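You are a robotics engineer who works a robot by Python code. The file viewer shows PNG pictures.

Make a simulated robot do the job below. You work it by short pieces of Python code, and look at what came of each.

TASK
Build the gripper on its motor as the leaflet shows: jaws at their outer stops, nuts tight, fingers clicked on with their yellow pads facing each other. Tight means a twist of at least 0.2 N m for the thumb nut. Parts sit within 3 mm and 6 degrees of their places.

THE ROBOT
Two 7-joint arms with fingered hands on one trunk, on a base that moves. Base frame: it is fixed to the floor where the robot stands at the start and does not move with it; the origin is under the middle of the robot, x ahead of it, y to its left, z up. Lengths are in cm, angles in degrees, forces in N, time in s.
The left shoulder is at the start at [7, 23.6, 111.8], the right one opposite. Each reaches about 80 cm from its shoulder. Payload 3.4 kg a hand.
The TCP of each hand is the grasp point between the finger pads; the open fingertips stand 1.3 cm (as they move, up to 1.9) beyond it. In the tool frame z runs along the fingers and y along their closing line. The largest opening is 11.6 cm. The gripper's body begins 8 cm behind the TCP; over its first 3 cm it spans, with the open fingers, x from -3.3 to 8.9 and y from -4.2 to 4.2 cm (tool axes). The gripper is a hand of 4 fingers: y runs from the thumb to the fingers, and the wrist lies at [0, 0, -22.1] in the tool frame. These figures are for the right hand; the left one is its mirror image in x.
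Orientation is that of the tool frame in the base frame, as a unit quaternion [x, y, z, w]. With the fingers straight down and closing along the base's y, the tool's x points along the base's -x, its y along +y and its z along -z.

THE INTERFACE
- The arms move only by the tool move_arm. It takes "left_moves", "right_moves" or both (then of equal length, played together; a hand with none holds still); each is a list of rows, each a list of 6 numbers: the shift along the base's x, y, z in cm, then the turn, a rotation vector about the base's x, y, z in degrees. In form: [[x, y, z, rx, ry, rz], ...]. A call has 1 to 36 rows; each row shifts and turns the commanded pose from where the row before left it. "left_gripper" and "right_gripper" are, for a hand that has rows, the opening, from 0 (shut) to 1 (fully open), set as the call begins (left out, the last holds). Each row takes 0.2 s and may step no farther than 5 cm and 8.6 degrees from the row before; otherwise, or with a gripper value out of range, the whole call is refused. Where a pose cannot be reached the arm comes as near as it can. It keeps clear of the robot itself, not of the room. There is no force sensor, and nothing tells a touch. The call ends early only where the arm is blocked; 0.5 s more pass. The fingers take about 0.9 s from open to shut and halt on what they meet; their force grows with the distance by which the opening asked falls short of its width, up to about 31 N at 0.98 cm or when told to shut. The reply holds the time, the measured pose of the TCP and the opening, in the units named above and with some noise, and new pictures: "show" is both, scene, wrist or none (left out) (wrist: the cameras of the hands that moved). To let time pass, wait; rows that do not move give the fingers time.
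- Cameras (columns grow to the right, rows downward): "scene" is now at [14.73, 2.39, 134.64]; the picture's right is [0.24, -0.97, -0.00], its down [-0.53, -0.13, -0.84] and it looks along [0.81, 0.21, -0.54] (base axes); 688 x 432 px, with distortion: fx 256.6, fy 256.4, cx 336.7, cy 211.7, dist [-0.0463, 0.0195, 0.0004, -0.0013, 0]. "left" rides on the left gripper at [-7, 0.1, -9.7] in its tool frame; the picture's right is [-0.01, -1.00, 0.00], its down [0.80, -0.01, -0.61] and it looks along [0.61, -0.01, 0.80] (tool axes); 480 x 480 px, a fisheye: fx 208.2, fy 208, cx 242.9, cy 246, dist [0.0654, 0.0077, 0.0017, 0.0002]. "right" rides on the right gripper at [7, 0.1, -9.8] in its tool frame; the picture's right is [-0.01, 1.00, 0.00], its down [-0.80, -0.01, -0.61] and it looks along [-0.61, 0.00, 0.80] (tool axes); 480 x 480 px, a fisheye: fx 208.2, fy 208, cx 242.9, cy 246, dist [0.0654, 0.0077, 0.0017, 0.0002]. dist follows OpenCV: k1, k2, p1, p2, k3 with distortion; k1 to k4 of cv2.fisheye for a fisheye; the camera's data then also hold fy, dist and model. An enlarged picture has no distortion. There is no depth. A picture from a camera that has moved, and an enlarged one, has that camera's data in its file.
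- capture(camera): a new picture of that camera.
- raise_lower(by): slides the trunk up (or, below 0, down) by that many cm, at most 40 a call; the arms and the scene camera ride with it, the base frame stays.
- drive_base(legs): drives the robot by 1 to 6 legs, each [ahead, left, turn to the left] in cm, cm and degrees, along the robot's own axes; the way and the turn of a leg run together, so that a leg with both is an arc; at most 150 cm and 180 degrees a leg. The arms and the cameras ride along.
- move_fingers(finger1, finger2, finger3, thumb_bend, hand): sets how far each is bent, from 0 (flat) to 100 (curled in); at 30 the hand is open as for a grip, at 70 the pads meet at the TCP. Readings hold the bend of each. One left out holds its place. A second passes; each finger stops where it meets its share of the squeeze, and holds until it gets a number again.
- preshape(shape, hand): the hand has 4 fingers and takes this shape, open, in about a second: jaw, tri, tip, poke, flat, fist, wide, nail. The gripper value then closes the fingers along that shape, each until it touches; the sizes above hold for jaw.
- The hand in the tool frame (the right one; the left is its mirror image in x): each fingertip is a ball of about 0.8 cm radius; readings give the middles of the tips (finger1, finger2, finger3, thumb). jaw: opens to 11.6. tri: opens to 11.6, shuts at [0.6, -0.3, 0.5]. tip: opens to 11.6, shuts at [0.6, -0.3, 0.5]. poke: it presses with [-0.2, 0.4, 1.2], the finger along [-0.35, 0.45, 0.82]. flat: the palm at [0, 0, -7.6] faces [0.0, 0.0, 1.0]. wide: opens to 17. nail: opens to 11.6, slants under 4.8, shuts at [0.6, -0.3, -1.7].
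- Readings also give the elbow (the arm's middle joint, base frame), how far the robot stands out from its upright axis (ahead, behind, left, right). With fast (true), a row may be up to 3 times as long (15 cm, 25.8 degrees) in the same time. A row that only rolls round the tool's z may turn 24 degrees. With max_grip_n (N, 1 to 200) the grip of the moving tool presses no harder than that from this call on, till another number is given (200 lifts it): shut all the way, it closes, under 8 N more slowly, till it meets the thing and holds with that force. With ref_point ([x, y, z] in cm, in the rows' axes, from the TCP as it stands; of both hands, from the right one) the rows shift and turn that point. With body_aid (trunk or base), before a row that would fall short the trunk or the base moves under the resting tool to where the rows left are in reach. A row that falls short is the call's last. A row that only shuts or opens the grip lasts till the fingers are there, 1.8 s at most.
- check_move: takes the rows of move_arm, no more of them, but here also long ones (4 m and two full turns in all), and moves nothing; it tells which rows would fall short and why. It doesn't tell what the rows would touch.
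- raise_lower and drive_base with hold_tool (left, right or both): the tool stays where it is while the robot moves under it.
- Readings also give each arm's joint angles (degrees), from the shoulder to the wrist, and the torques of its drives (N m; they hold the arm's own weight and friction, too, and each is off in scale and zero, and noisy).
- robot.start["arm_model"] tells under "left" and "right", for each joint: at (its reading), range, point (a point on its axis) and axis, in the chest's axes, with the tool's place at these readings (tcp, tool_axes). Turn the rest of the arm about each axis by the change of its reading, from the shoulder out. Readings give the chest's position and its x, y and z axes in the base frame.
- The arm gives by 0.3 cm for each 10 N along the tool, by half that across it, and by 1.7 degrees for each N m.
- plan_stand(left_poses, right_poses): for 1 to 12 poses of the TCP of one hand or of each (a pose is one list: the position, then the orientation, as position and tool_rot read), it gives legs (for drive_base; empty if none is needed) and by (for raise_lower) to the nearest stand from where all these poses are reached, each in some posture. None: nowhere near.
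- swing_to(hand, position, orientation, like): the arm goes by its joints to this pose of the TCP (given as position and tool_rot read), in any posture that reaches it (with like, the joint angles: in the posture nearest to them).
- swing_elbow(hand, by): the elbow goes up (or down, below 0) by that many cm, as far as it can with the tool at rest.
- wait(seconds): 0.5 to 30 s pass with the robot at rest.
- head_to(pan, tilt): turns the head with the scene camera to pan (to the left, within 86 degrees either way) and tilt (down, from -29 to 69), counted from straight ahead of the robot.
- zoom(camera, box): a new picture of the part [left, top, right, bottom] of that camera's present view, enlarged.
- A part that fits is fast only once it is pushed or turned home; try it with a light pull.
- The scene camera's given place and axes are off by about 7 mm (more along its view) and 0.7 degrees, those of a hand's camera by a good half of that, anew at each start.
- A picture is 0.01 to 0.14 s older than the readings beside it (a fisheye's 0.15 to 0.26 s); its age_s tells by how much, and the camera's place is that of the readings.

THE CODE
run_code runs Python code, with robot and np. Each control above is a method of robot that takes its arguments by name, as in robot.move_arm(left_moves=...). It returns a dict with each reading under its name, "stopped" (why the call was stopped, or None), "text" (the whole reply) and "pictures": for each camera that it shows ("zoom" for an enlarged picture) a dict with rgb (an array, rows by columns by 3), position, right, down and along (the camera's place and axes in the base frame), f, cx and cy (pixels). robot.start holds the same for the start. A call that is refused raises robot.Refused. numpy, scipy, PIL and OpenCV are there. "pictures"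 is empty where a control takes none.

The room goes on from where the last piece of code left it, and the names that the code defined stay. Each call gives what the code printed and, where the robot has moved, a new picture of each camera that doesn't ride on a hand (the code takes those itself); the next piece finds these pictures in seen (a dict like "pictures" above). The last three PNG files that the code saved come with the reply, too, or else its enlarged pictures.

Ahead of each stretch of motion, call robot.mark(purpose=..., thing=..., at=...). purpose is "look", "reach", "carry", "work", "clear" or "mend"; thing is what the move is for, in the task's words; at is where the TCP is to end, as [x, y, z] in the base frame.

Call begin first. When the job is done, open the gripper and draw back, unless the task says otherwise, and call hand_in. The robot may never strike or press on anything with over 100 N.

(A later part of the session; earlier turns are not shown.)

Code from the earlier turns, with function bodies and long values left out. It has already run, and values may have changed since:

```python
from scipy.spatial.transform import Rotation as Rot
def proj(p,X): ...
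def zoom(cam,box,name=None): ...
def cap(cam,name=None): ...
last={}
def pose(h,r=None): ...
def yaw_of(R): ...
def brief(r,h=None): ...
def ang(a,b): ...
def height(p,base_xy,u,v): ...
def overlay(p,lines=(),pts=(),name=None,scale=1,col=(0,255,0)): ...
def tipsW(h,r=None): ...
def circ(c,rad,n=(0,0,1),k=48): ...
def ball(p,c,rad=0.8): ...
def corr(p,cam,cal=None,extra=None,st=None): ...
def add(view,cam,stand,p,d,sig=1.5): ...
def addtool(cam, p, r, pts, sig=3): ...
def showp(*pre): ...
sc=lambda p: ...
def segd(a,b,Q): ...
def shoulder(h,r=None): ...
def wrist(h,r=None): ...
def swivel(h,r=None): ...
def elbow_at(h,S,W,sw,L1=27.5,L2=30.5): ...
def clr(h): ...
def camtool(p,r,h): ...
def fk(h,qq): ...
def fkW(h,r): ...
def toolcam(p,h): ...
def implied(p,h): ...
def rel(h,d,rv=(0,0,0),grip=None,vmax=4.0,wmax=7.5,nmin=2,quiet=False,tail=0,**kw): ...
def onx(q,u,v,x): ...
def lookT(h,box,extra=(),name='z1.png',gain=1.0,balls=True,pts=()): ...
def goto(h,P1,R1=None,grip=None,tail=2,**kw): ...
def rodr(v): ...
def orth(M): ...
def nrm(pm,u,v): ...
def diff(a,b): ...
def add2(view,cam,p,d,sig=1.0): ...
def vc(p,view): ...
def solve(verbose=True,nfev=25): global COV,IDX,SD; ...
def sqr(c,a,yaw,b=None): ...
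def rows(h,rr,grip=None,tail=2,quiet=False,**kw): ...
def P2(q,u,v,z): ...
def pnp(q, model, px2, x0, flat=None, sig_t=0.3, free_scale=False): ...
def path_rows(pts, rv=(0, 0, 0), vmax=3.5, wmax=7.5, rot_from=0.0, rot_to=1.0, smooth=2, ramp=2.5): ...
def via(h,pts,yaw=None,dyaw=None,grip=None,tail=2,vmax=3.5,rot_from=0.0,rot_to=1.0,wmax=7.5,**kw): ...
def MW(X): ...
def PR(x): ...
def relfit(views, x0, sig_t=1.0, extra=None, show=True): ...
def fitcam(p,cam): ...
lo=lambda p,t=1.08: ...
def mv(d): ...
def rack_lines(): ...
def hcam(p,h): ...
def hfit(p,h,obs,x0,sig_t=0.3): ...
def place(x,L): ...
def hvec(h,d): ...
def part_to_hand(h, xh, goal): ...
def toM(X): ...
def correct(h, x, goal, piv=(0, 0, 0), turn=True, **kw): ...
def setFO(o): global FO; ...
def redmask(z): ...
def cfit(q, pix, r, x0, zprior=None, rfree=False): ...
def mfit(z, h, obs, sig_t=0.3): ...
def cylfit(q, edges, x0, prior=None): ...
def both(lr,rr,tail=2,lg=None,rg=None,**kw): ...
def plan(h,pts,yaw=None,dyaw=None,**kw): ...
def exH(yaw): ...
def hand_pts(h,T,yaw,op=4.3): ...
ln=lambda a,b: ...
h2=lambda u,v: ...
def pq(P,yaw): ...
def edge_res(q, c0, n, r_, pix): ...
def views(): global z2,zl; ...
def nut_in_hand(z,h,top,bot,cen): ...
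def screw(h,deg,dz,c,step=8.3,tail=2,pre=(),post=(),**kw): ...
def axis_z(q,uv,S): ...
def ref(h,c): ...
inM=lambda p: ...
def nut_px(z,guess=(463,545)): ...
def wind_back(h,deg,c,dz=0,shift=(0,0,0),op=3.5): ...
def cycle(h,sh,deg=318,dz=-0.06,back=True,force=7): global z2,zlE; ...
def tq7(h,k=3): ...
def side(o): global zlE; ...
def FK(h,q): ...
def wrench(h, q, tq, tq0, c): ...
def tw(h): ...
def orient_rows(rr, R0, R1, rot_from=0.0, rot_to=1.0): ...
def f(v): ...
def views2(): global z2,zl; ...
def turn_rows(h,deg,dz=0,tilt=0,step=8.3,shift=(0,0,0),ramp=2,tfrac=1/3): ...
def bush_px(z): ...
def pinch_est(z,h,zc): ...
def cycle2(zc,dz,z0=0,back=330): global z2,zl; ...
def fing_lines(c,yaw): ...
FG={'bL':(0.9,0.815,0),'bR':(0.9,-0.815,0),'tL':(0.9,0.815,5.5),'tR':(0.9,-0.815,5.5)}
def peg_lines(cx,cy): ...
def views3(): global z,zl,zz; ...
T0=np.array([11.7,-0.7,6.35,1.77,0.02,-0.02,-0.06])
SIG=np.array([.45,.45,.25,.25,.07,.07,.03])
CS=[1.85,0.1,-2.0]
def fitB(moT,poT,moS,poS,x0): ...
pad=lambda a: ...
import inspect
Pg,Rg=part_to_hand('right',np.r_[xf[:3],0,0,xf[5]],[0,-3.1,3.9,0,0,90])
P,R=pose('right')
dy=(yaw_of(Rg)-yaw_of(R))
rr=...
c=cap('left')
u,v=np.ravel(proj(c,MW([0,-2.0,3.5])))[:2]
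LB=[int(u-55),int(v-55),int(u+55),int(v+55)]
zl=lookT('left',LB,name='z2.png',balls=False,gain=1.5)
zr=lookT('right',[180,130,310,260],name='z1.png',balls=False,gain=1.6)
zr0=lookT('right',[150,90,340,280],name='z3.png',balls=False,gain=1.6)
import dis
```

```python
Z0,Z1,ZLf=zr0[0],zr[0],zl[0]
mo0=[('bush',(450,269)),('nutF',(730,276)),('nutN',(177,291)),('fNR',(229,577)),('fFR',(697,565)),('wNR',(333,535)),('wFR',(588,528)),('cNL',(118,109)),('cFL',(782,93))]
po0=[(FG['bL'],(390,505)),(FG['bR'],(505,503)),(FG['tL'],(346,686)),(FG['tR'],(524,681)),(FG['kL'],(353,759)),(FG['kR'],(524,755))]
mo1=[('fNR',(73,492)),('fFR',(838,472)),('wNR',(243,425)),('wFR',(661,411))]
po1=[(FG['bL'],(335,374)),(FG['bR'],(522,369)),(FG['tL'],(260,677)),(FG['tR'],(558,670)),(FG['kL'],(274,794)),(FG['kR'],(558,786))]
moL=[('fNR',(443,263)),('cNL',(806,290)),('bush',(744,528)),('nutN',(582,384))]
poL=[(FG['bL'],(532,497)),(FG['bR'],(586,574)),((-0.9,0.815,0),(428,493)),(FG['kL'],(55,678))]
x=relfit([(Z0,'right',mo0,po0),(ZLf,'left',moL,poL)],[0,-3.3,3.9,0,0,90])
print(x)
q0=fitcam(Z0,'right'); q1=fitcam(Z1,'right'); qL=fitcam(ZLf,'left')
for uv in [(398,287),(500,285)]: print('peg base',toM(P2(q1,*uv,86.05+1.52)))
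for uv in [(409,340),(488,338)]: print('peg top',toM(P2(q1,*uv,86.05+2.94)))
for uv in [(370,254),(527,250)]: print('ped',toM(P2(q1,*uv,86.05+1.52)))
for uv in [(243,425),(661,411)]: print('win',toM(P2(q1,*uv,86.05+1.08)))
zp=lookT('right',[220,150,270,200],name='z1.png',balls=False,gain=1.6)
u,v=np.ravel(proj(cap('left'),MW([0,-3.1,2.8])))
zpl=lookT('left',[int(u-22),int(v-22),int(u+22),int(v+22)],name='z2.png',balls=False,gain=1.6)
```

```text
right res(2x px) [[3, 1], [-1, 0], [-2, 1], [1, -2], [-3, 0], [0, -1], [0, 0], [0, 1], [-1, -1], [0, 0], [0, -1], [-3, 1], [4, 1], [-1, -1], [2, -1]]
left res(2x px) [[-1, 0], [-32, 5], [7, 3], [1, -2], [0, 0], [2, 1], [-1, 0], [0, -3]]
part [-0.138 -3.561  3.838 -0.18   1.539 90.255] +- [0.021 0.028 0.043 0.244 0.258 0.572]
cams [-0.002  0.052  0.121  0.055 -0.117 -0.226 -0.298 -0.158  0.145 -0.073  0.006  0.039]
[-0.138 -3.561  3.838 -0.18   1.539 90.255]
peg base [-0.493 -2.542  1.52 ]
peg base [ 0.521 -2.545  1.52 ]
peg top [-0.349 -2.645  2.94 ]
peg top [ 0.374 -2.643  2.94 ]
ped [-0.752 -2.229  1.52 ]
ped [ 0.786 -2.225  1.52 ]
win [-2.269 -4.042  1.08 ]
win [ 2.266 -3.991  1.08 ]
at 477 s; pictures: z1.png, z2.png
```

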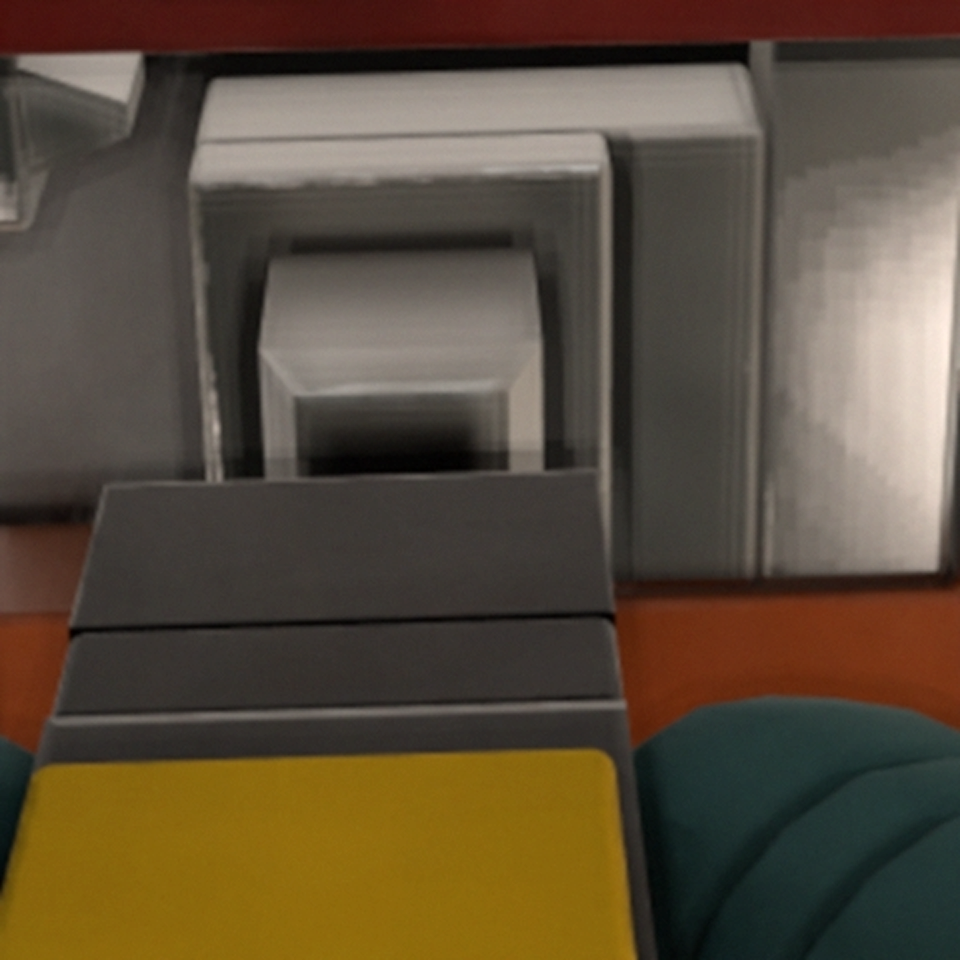

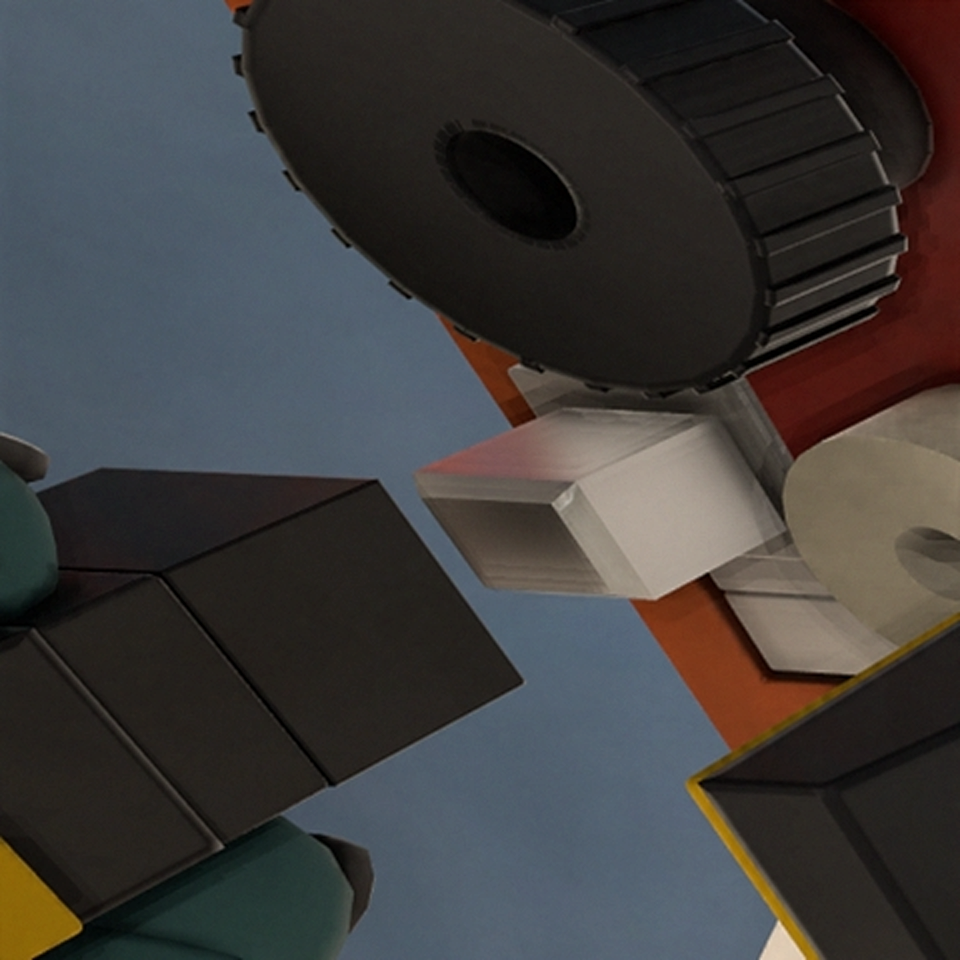

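```python
moL=[('fNR',(443,263)),('cNL',(773,296)),('bush',(744,528)),('nutN',(582,384))]
x=relfit([(Z0,'right',mo0,po0),(ZLf,'left',moL,poL)],[0,-3.3,3.9,0,0,90])
qp=fitcam(zp[0],'right'); qpl=fitcam(zpl[0],'left')
for uv in [(272,258),(533,251)]: print('peg base',toM(P2(qp,*uv,86.05+1.52)))
for uv in [(296,396),(509,389)]: print('peg top',toM(P2(qp,*uv,86.05+2.94)))
for uv in [(192,185),(609,172)]: print('ped',toM(P2(qp,*uv,86.05+1.52)))
for uv in [(693,413),(786,532),(562,408)]: print('peg base L',toM(P2(qpl,*uv,86.05+1.52)))
for uv in [(423,498),(552,503),(485,588),(608,595)]: print('peg top L',toM(P2(qpl,*uv,86.05+2.94)))
def fl(x):
    L=[]
    def W(p): return MW(PR(x,p)) if False else MW(np.array(x[:3])+Rot.from_euler('xyz',x[3:],degrees=True).apply(p))
    b=[(0.9,0.815),(0.9,-0.815),(-0.9,-0.815),(-0.9,0.815),(0.9,0.815)]
    L.append(np.array([W((a,c,0)) for a,c in b]))
    for a,c in b[:4]: L.append(np.array([W((a,c,0)),W((a,c,2.0))]))
    return L
overlay(qp,lines=list(peg_lines(0.0,-3.14))+fl(x),name='z1.png',scale=2)
overlay(qpl,lines=list(peg_lines(0.0,-3.14))+fl(x),name='z2.png',scale=2)
```

```text
right res(2x px) [[3, 1], [-1, 0], [-2, 1], [1, -2], [-3, 0], [0, -1], [0, 0], [0, 1], [-1, -1], [0, 0], [0, -1], [-3, 1], [4, 1], [-1, -1], [2, -1]]
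left res(2x px) [[-1, 1], [-1, 1], [5, 3], [0, -1], [-1, 0], [1, 1], [-1, 0], [0, -4]]
part [-0.139 -3.555  3.835 -0.209  1.44  90.269] +- [0.021 0.028 0.042 0.248 0.256 0.574]
cams [-0.006  0.057  0.121  0.075 -0.105 -0.215 -0.195 -0.171  0.097 -0.079 -0.027 -0.015]
peg base [-0.478 -2.546  1.52 ]
peg base [ 0.513 -2.543  1.52 ]
peg top [-0.353 -2.647  2.94 ]
peg top [ 0.393 -2.64   2.94 ]
ped [-0.766 -2.279  1.52 ]
ped [ 0.8   -2.268  1.52 ]
peg base L [-0.494 -2.684  1.52 ]
peg base L [ 0.534 -2.521  1.52 ]
peg base L [-0.471 -3.709  1.52 ]
peg top L [-0.364 -3.518  2.94 ]
peg top L [-0.384 -2.575  2.94 ]
peg top L [ 0.385 -3.538  2.94 ]
peg top L [ 0.386 -2.624  2.94 ]
at 477 s; pictures: z1.png, z2.png
```

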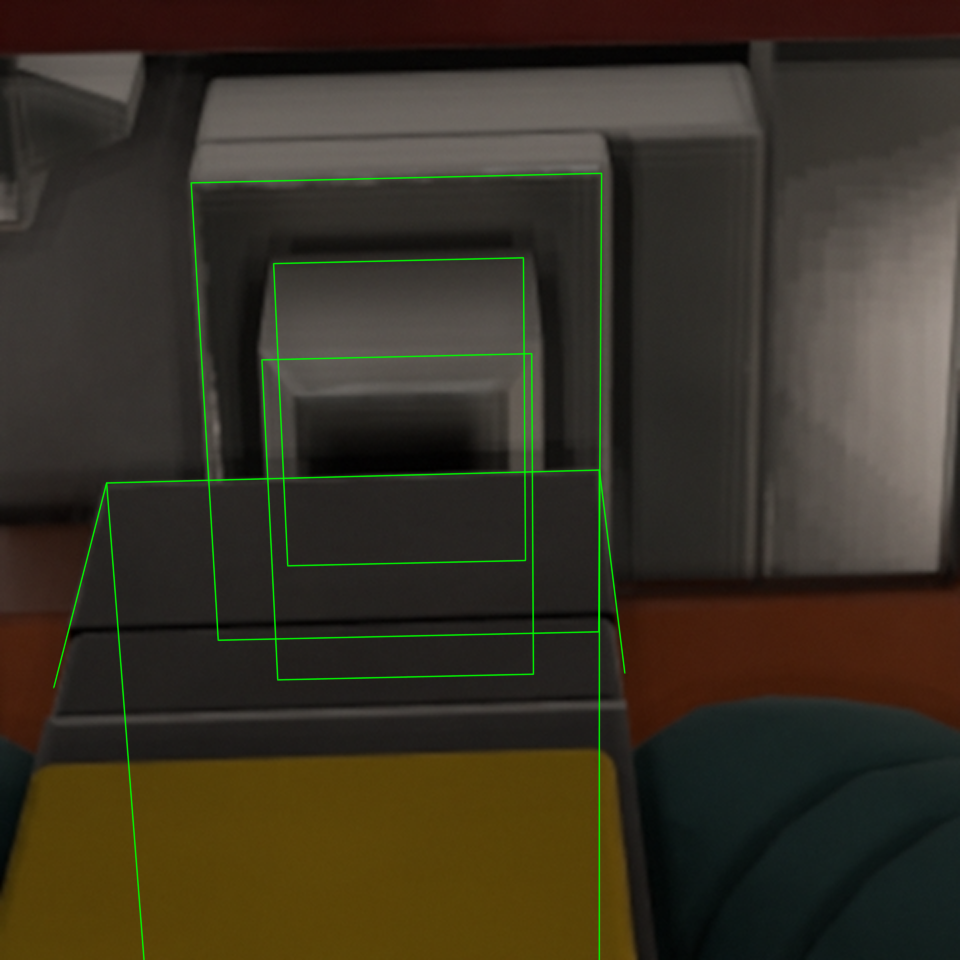

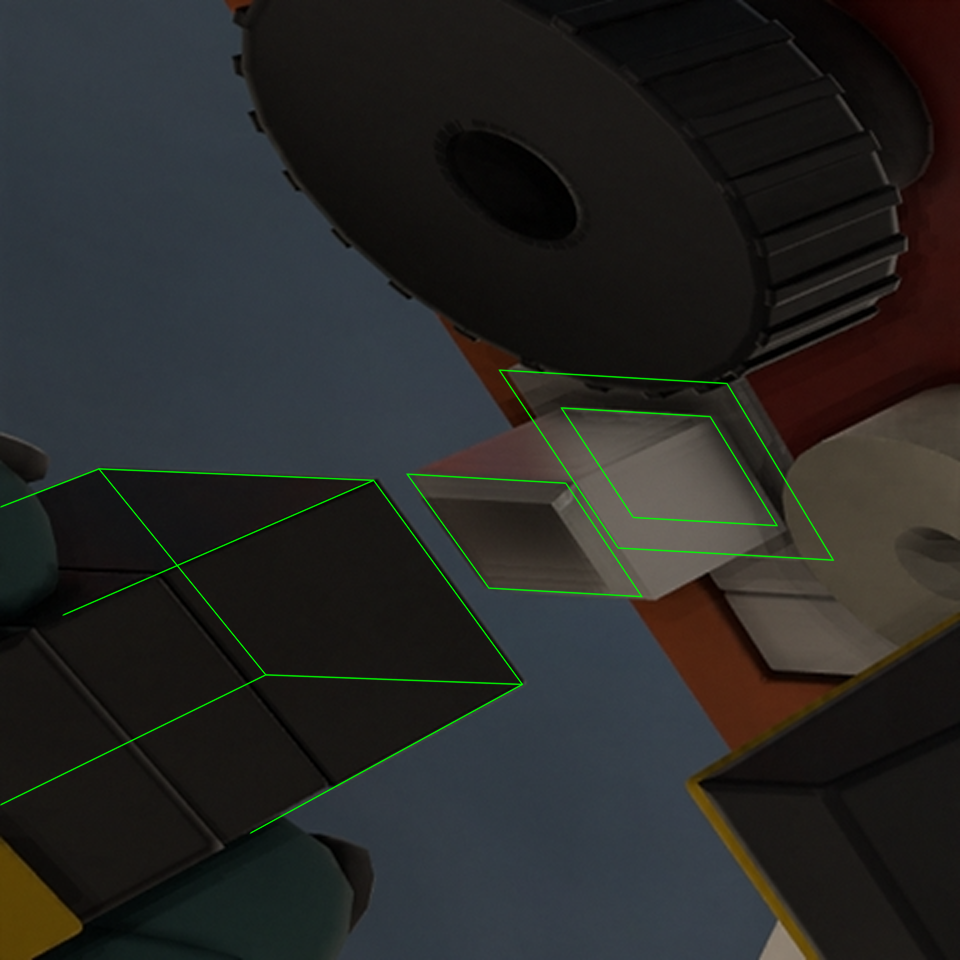

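```python
goal=[0.02,-3.11,3.15,0,0,90.2]
correct('right',x,goal,vmax=0.3,tail=3)
def viewsA():
    global Z0,Z1,ZLf
    Z0=lookT('right',[150,90,340,280],name='z3.png',balls=False,gain=1.6)[0]
    Z1=lookT('right',[210,135,290,215],name='z1.png',balls=False,gain=1.6)[0]
    ZLf=lookT('left',[24,176,94,246],name='z2.png',balls=False,gain=1.6)[0]
viewsA()
```

```text
d [ 0.195  0.369 -0.727] rv [ 1.451  0.101 -0.069]
t=478.0 stopped=None
right: P=[59.4  10.96 91.52] yaw=-95.3 zaxis=[ 0.003  0.027 -1.   ] w=0.7 q=[81.7, 34.9, -114.5, 129.6, 64.5, -71.1, 106.0] elbow=[61.92, -18.63, 124.23]
   tips=[[1.91, 1.53, 0.32], [-1.86, 0.49, 0.27], [-1.9, -0.47, 0.31], [1.87, -1.16, 0.46]] bend=[66.0, 72.0, 72.0, 67.0] tq=[8.23, 0.08, 4.81, 2.13, 0.03, 0.03, 0.15]
base=[31.37, 18.76, 0.4] chest=[31.3, 18.61, 128.57]
at 478 s; pictures: scene, z3.png, z1.png, z2.png
```

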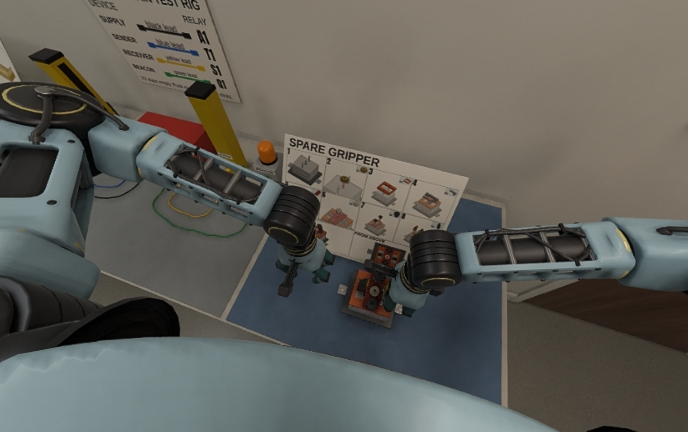

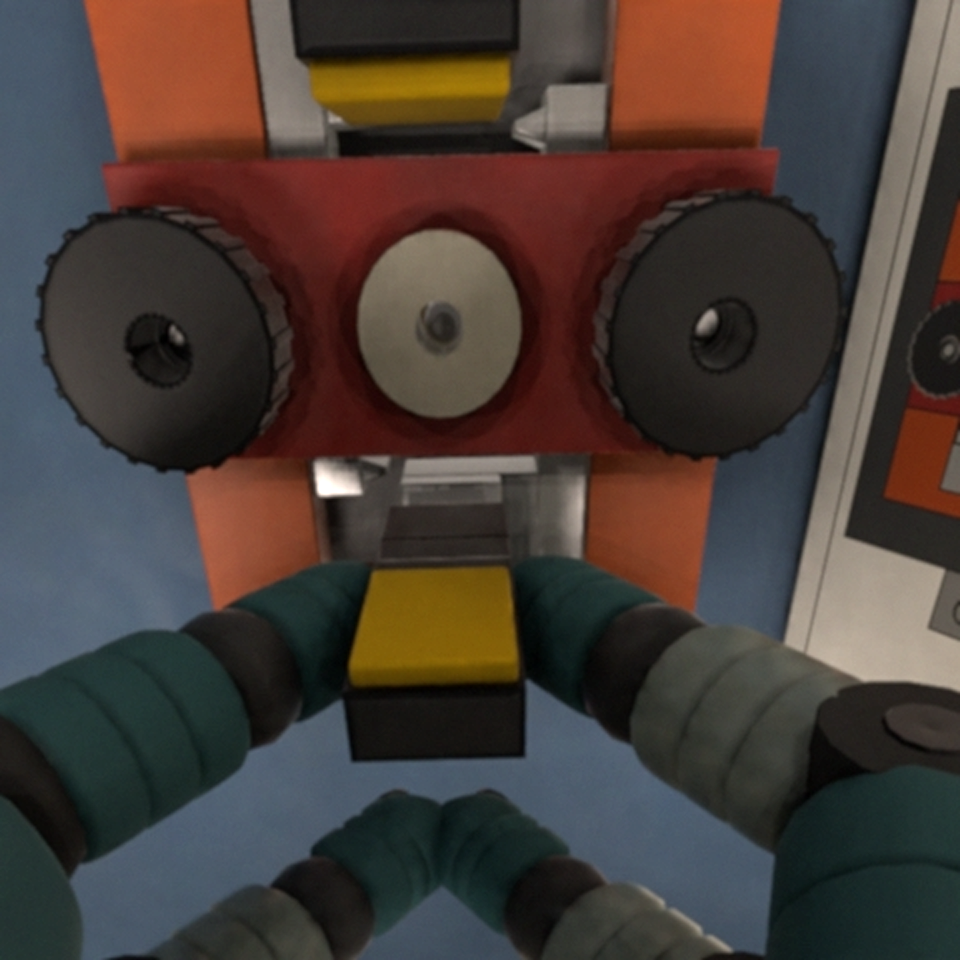

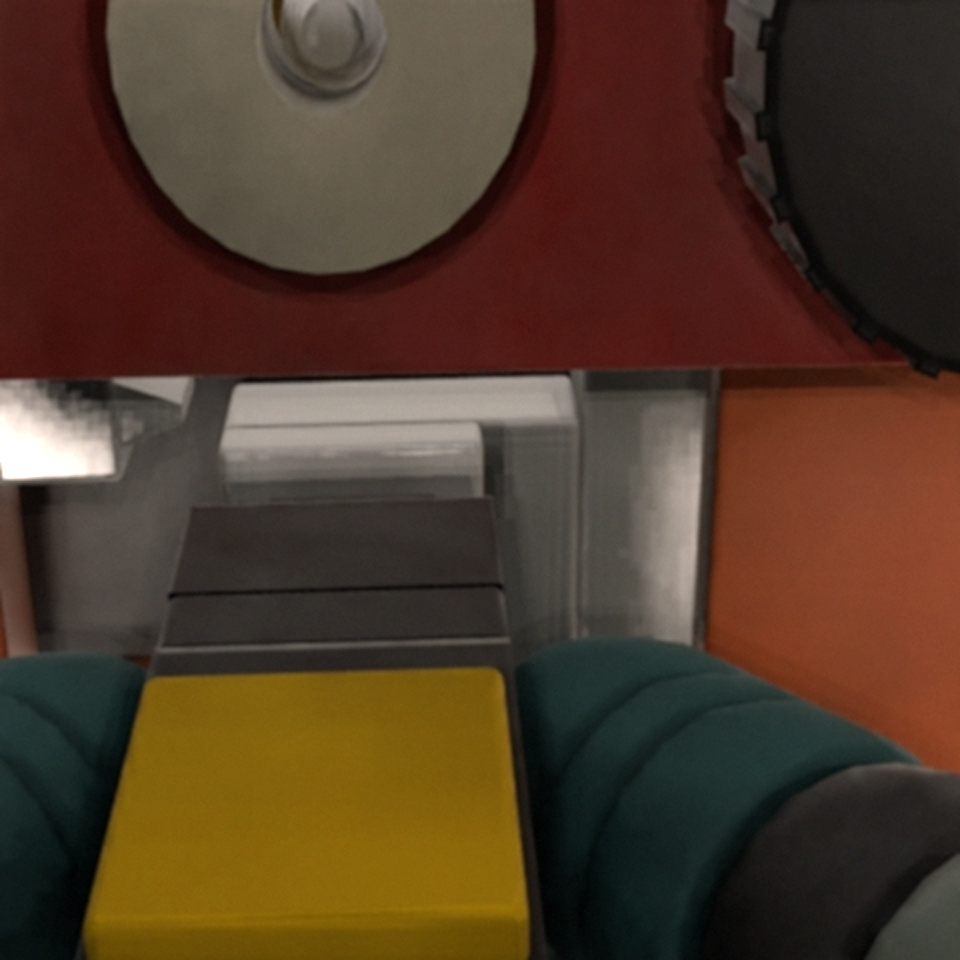

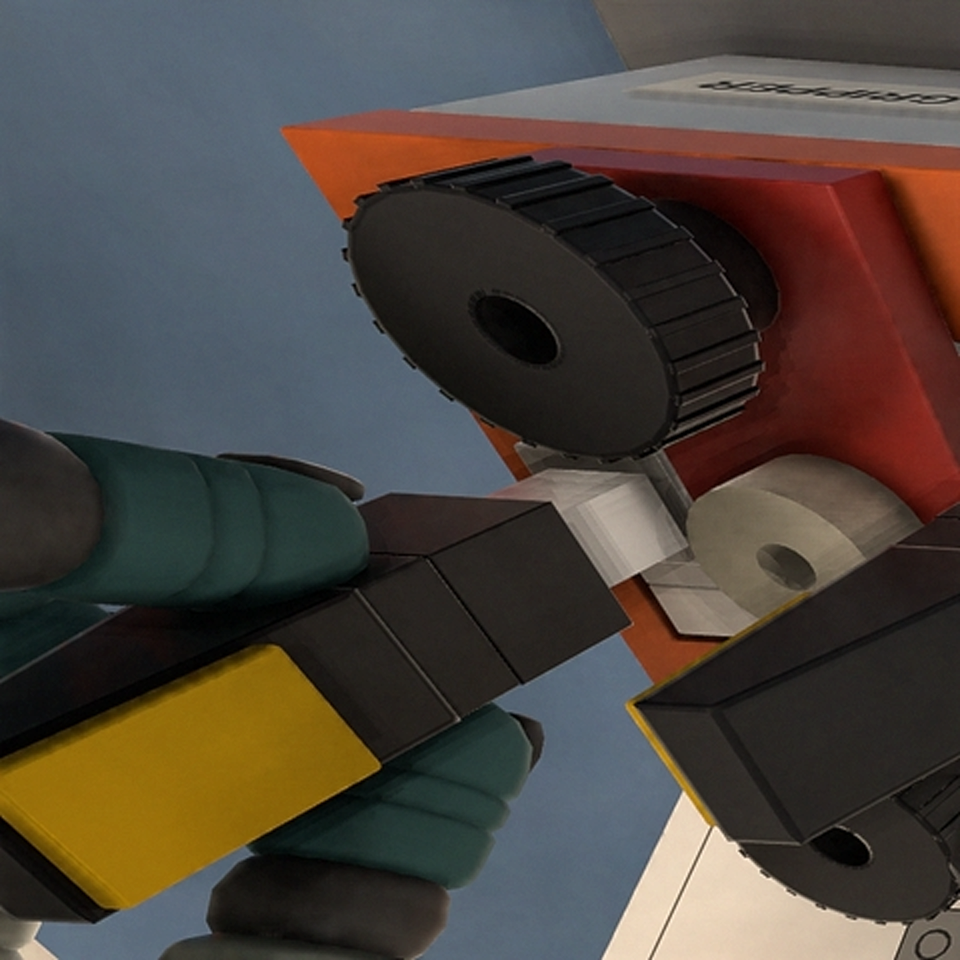

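```python
mo0=[('bush',(440,324)),('nutF',(724,335)),('nutN',(158,350)),('cNL',(103,165)),('cFL',(778,149))]
moL=[('fNR',(280,128)),('cNL',(831,184)),('bush',(787,568)),('nutN',(514,329))]
poL=[(FG['bL'],(551,502)),(FG['bR'],(631,622)),((-0.9,0.815,0),(388,493))]
x=relfit([(Z0,'right',mo0,po0),(ZLf,'left',moL,poL)],[0,-3.1,3.1,0,0,90])
q1=fitcam(Z1,'right')
for uv in [(222,460),(483,454)]: print('ped',toM(P2(q1,*uv,86.05+1.52)))
for uv in [(191,507),(493,498)]: print('fing',toM(P2(q1,*uv,86.05+x[2])))
```

```text
right res(2x px) [[3, 1], [0, 0], [-1, 0], [0, 0], [-3, -1], [1, 1], [0, 0], [-2, 1], [2, 2], [0, -2], [1, -1]]
left res(2x px) [[1, 1], [-3, 0], [2, 3], [0, -3], [-2, -1], [0, 2], [1, -1]]
part [ 0.012 -3.045  3.021 -0.247  0.067 90.301] +- [0.019 0.027 0.033 0.276 0.259 0.515]
cams [-0.035 -0.025  0.133 -0.086  0.031 -0.23  -0.249 -0.186  0.038 -0.042  0.178 -0.048]
ped [-0.755 -2.31   1.52 ]
ped [ 0.817 -2.309  1.52 ]
fing [-0.82  -2.151  3.021]
fing [ 0.819 -2.139  3.021]
at 478 s; pictures: none, as the robot has not moved
```

```python
print(T0,CS,SIG)
tqs=[]
for i in range(6):
    r=robot.capture(camera='right')
    if 'right_joint torques' in r: tqs.append(r['right_joint torques'])
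print(len(tqs), last['right_joint torques'])
T0=np.mean(tqs,0) if tqs else np.array(last['right_joint torques'])
CS=[-1.86,0.14,-2]
robot.mark(purpose="work",thing="right finger",at=[59.4,10.9,90.0])
d=mv([0,-0.06,0]) if False else (MW([0,-0.06,0])-MW([0,0,0]))
print(d)
rows('right',[[d[0],d[1],-0.05,0,0,0],[0,0,-0.15,0,0,0],[0,0,-0.2,0,0,0],[0,0,-0.2,0,0,0]],tail=3)
print(tw('right'))
viewsA()
```

```text
[11.7  -0.7   6.35  1.77  0.02 -0.02 -0.06] [1.85, 0.1, -2.0] [0.45 0.45 0.25 0.25 0.07 0.07 0.03]
0 [8.23, 0.08, 4.81, 2.13, 0.03, 0.03, 0.15]
[-0.005 -0.06   0.   ]
t=479.5 stopped=None
right: P=[59.61 10.96 91.04] yaw=-95.3 zaxis=[ 0.003  0.027 -1.   ] w=0.7 q=[81.0, 34.6, -114.9, 128.6, 63.7, -70.6, 105.8] elbow=[61.71, -18.31, 123.78]
   tips=[[1.91, 1.53, 0.32], [-1.86, 0.49, 0.27], [-1.9, -0.47, 0.31], [1.87, -1.16, 0.46]] bend=[66.0, 72.0, 72.0, 67.0] tq=[8.46, 0.46, 4.78, 2.29, -0.07, 0.12, 0.13]
base=[31.37, 18.76, 0.4] chest=[31.29, 18.6, 128.57]
[ 0.235  0.37  -0.153  0.025]
at 480 s; pictures: scene, z3.png, z1.png, z2.png
```

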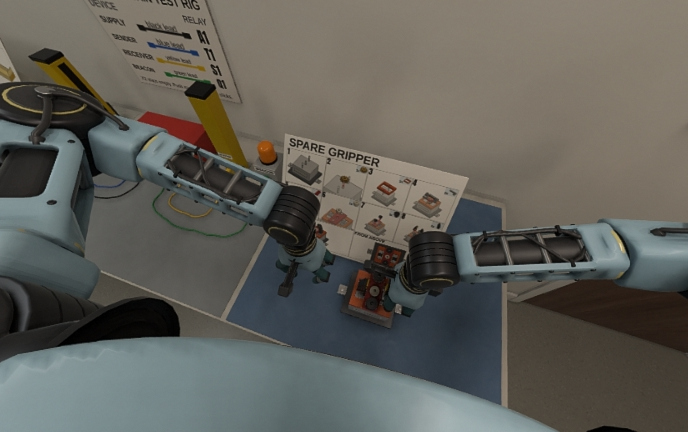

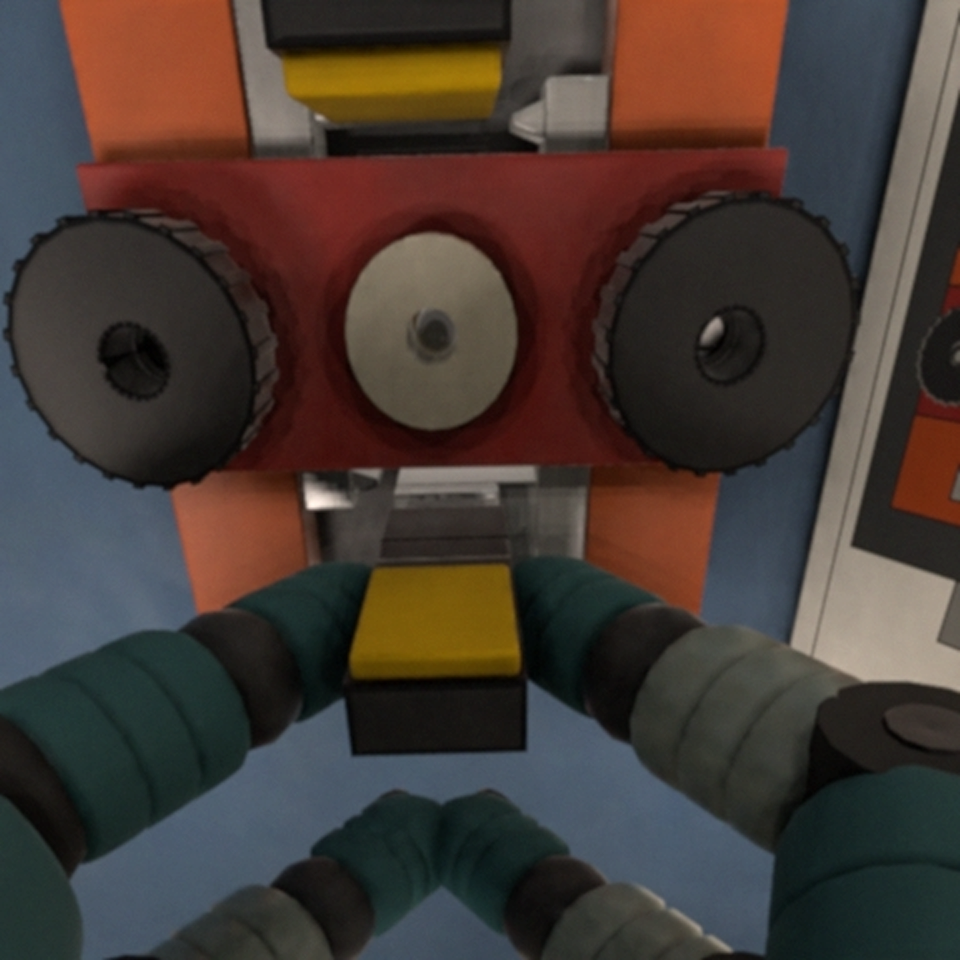

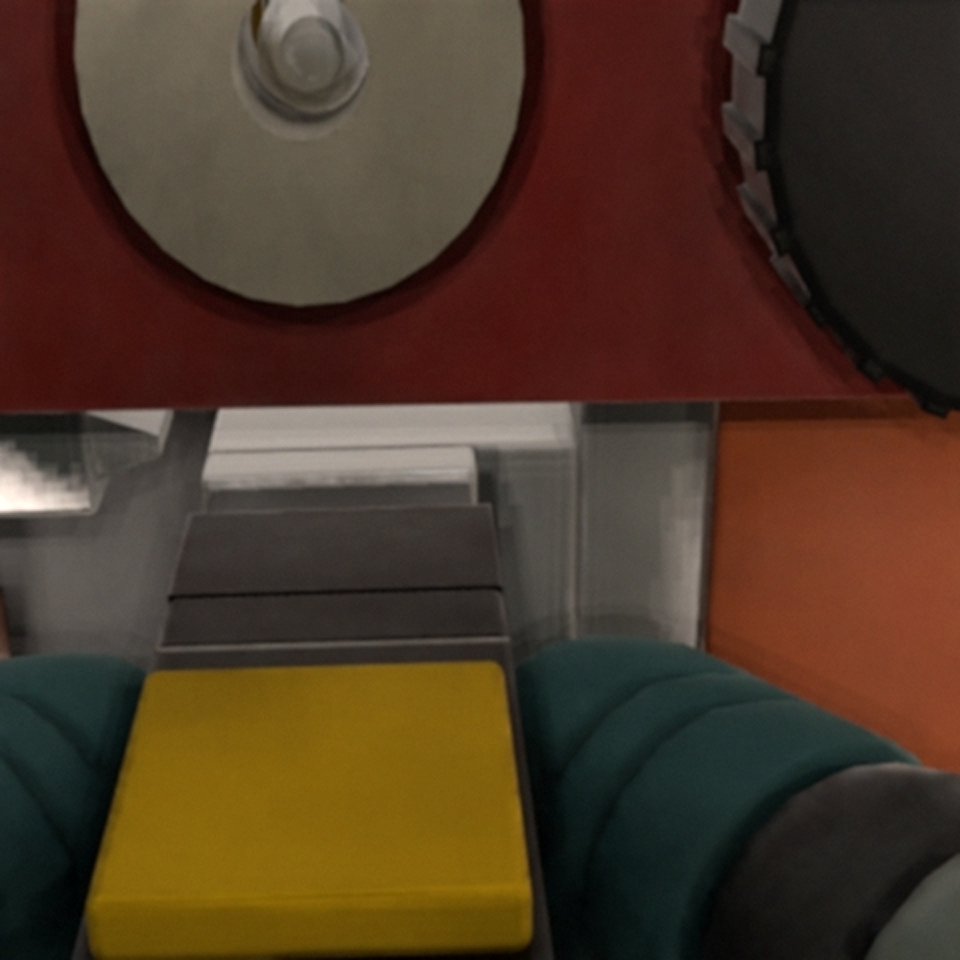

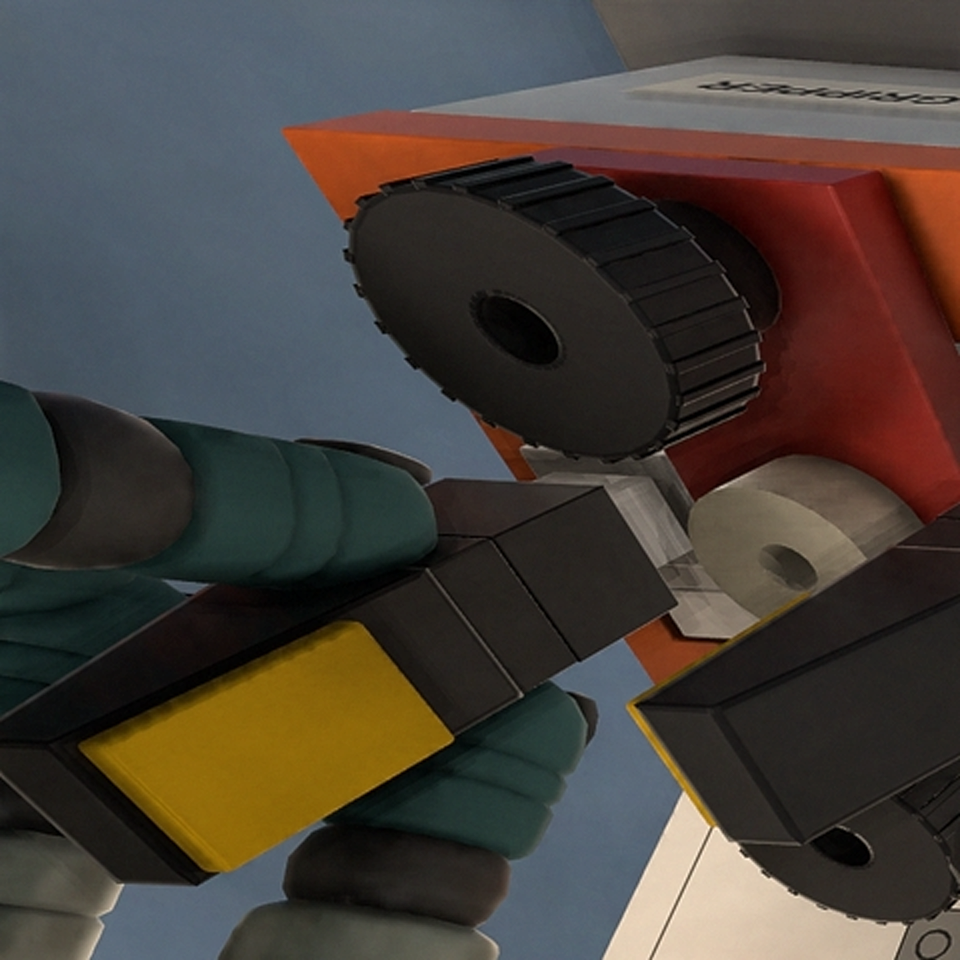

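```python
T0=(np.array([8.23,0.08,4.81,2.13,0.03,0.03,0.15])+np.array(last['right_joint torques']))/2
rows('right',[[-0.04,-0.05,-0.15,0,0,0],[-0.02,-0.03,-0.2,0,0,0],[0,0,-0.2,0,0,0],[0,0,-0.2,0,0,0],[0,0,-0.15,0,0,0]],grip=0.0,tail=3,max_grip_n=26)
print(tw('right'))
viewsA()
```

```text
t=481.4 stopped=None
right: P=[59.72 10.68 90.23] yaw=-95.3 zaxis=[ 0.003  0.03  -1.   ] w=0.71 q=[80.1, 34.7, -115.6, 128.0, 62.4, -69.9, 105.6] elbow=[61.5, -18.51, 123.27]
   tips=[[1.88, 1.41, 0.47], [-1.86, 0.49, 0.27], [-1.9, -0.47, 0.31], [1.95, -1.1, 0.39]] bend=[66.0, 72.0, 72.0, 67.0] tq=[8.48, 0.25, 4.51, 2.44, 0.06, -0.01, 0.16]
base=[31.37, 18.76, 0.4] chest=[31.3, 18.61, 128.57]
[-0.362 -0.455  0.271 -0.022]
at 481 s; pictures: scene, z3.png, z1.png, z2.png
```

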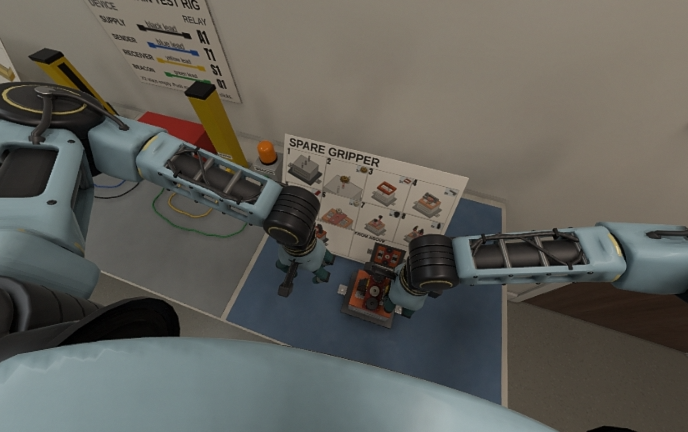

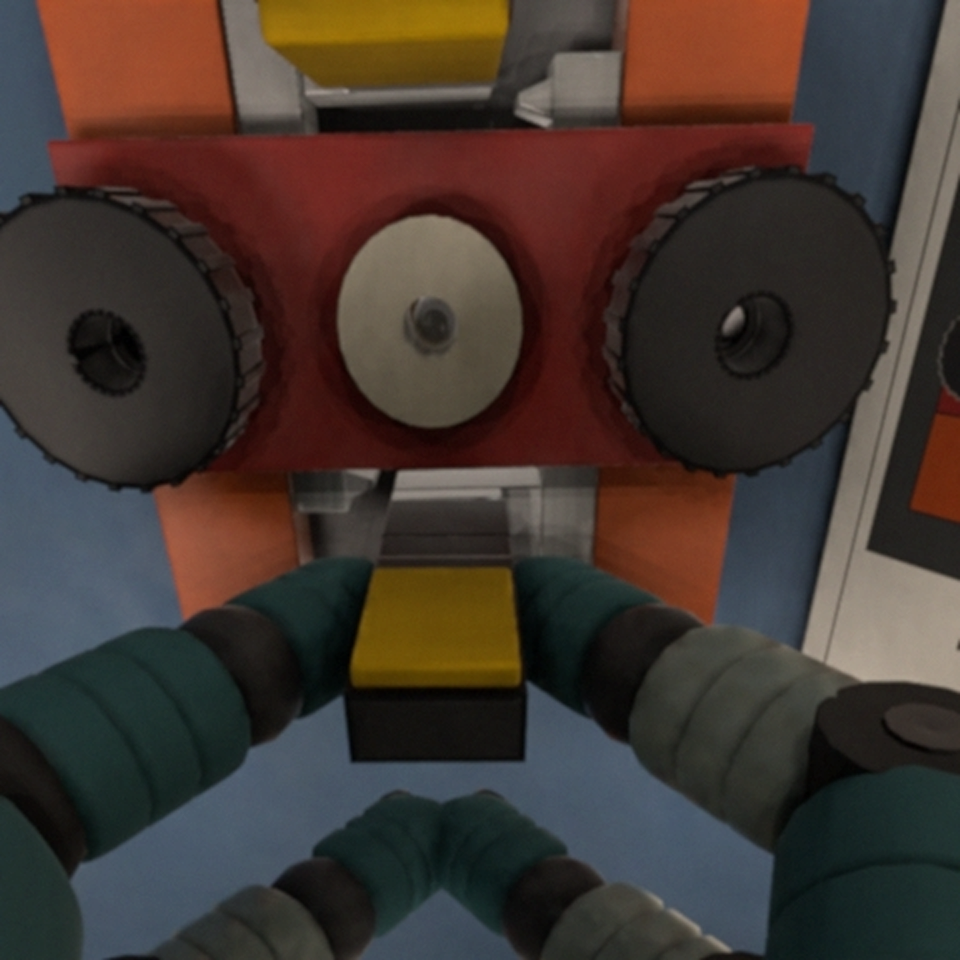

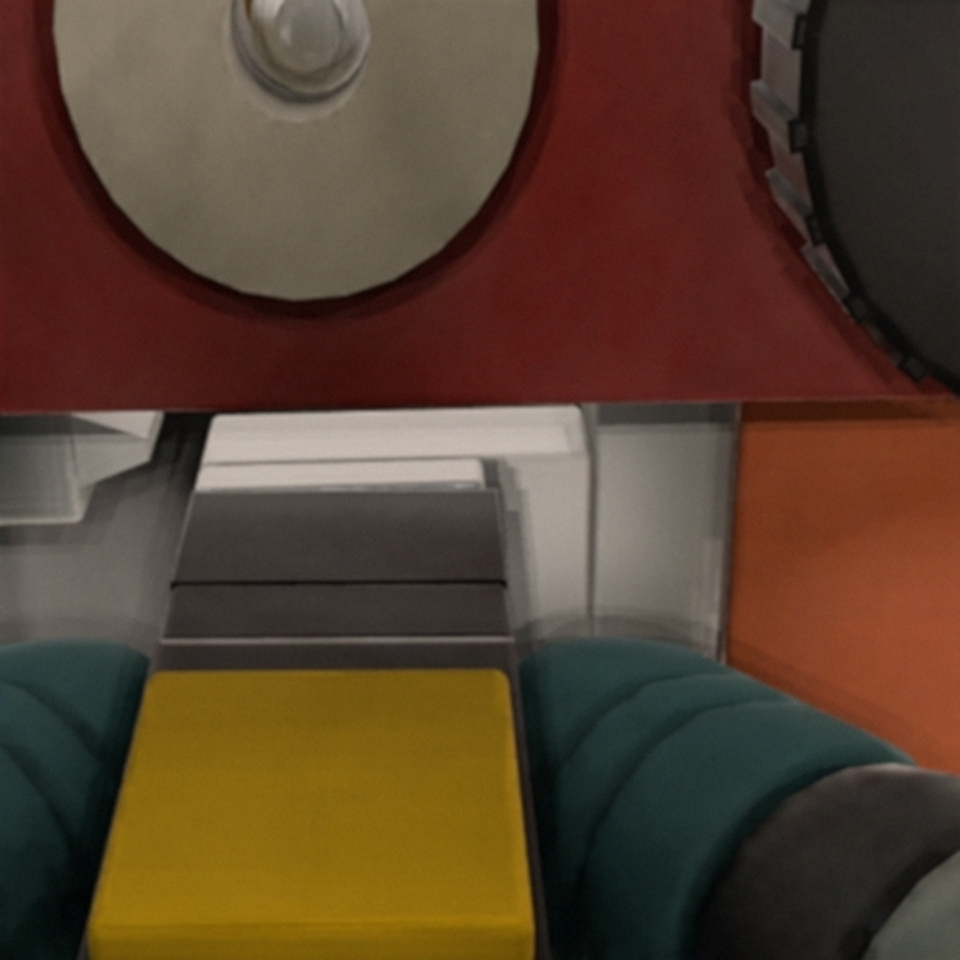

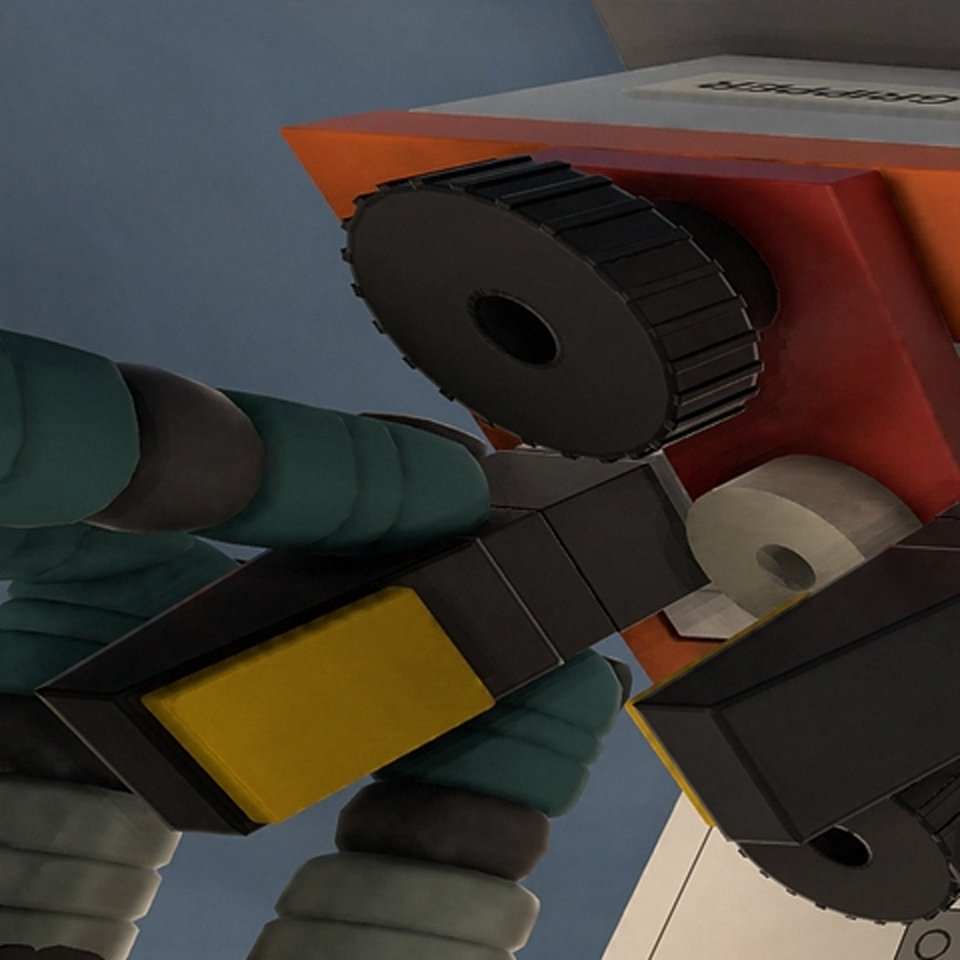

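```python
T0=(2*T0+np.array(last['right_joint torques']))/3
tot=0
for i in range(7):
    st=0.15
    rows('right',[[0,0,-st,0,0,0]],tail=1,quiet=True,**({'max_grip_n':200,'grip':0.0} if i==0 else {}))
    tot+=st
    w=tw('right'); print(round(tot,2),np.round(pose('right')[0],2),np.round(w,2),last['right_fingertips'][0],last['right_fingertips'][3])
    if w[2]<-16: break
viewsA()
```

```text
0.15 [59.41 10.9  90.  ] [-0.89 -0.54 -2.85 -0.02] [1.88, 1.41, 0.47] [1.95, -1.1, 0.39]
0.3 [59.39 10.91 89.95] [-2.09 -0.53 -4.78 -0.04] [1.88, 1.41, 0.47] [1.95, -1.1, 0.39]
0.45 [59.45 10.94 89.91] [-1.28  0.58 -8.08  0.04] [1.88, 1.41, 0.47] [1.95, -1.1, 0.39]
0.6 [59.46 10.99 89.88] [ -0.41   0.38 -11.28   0.06] [1.88, 1.41, 0.47] [1.89, -1.04, 0.35]
0.75 [59.47 10.82 89.87] [ -0.28   1.49 -15.29   0.01] [1.88, 1.41, 0.47] [1.92, -1.03, 0.42]
0.9 [59.47 10.82 89.84] [ -0.62   2.04 -16.7   -0.03] [1.81, 1.48, 0.32] [1.92, -1.03, 0.42]
at 487 s; pictures: scene, z3.png, z1.png, z2.png
```

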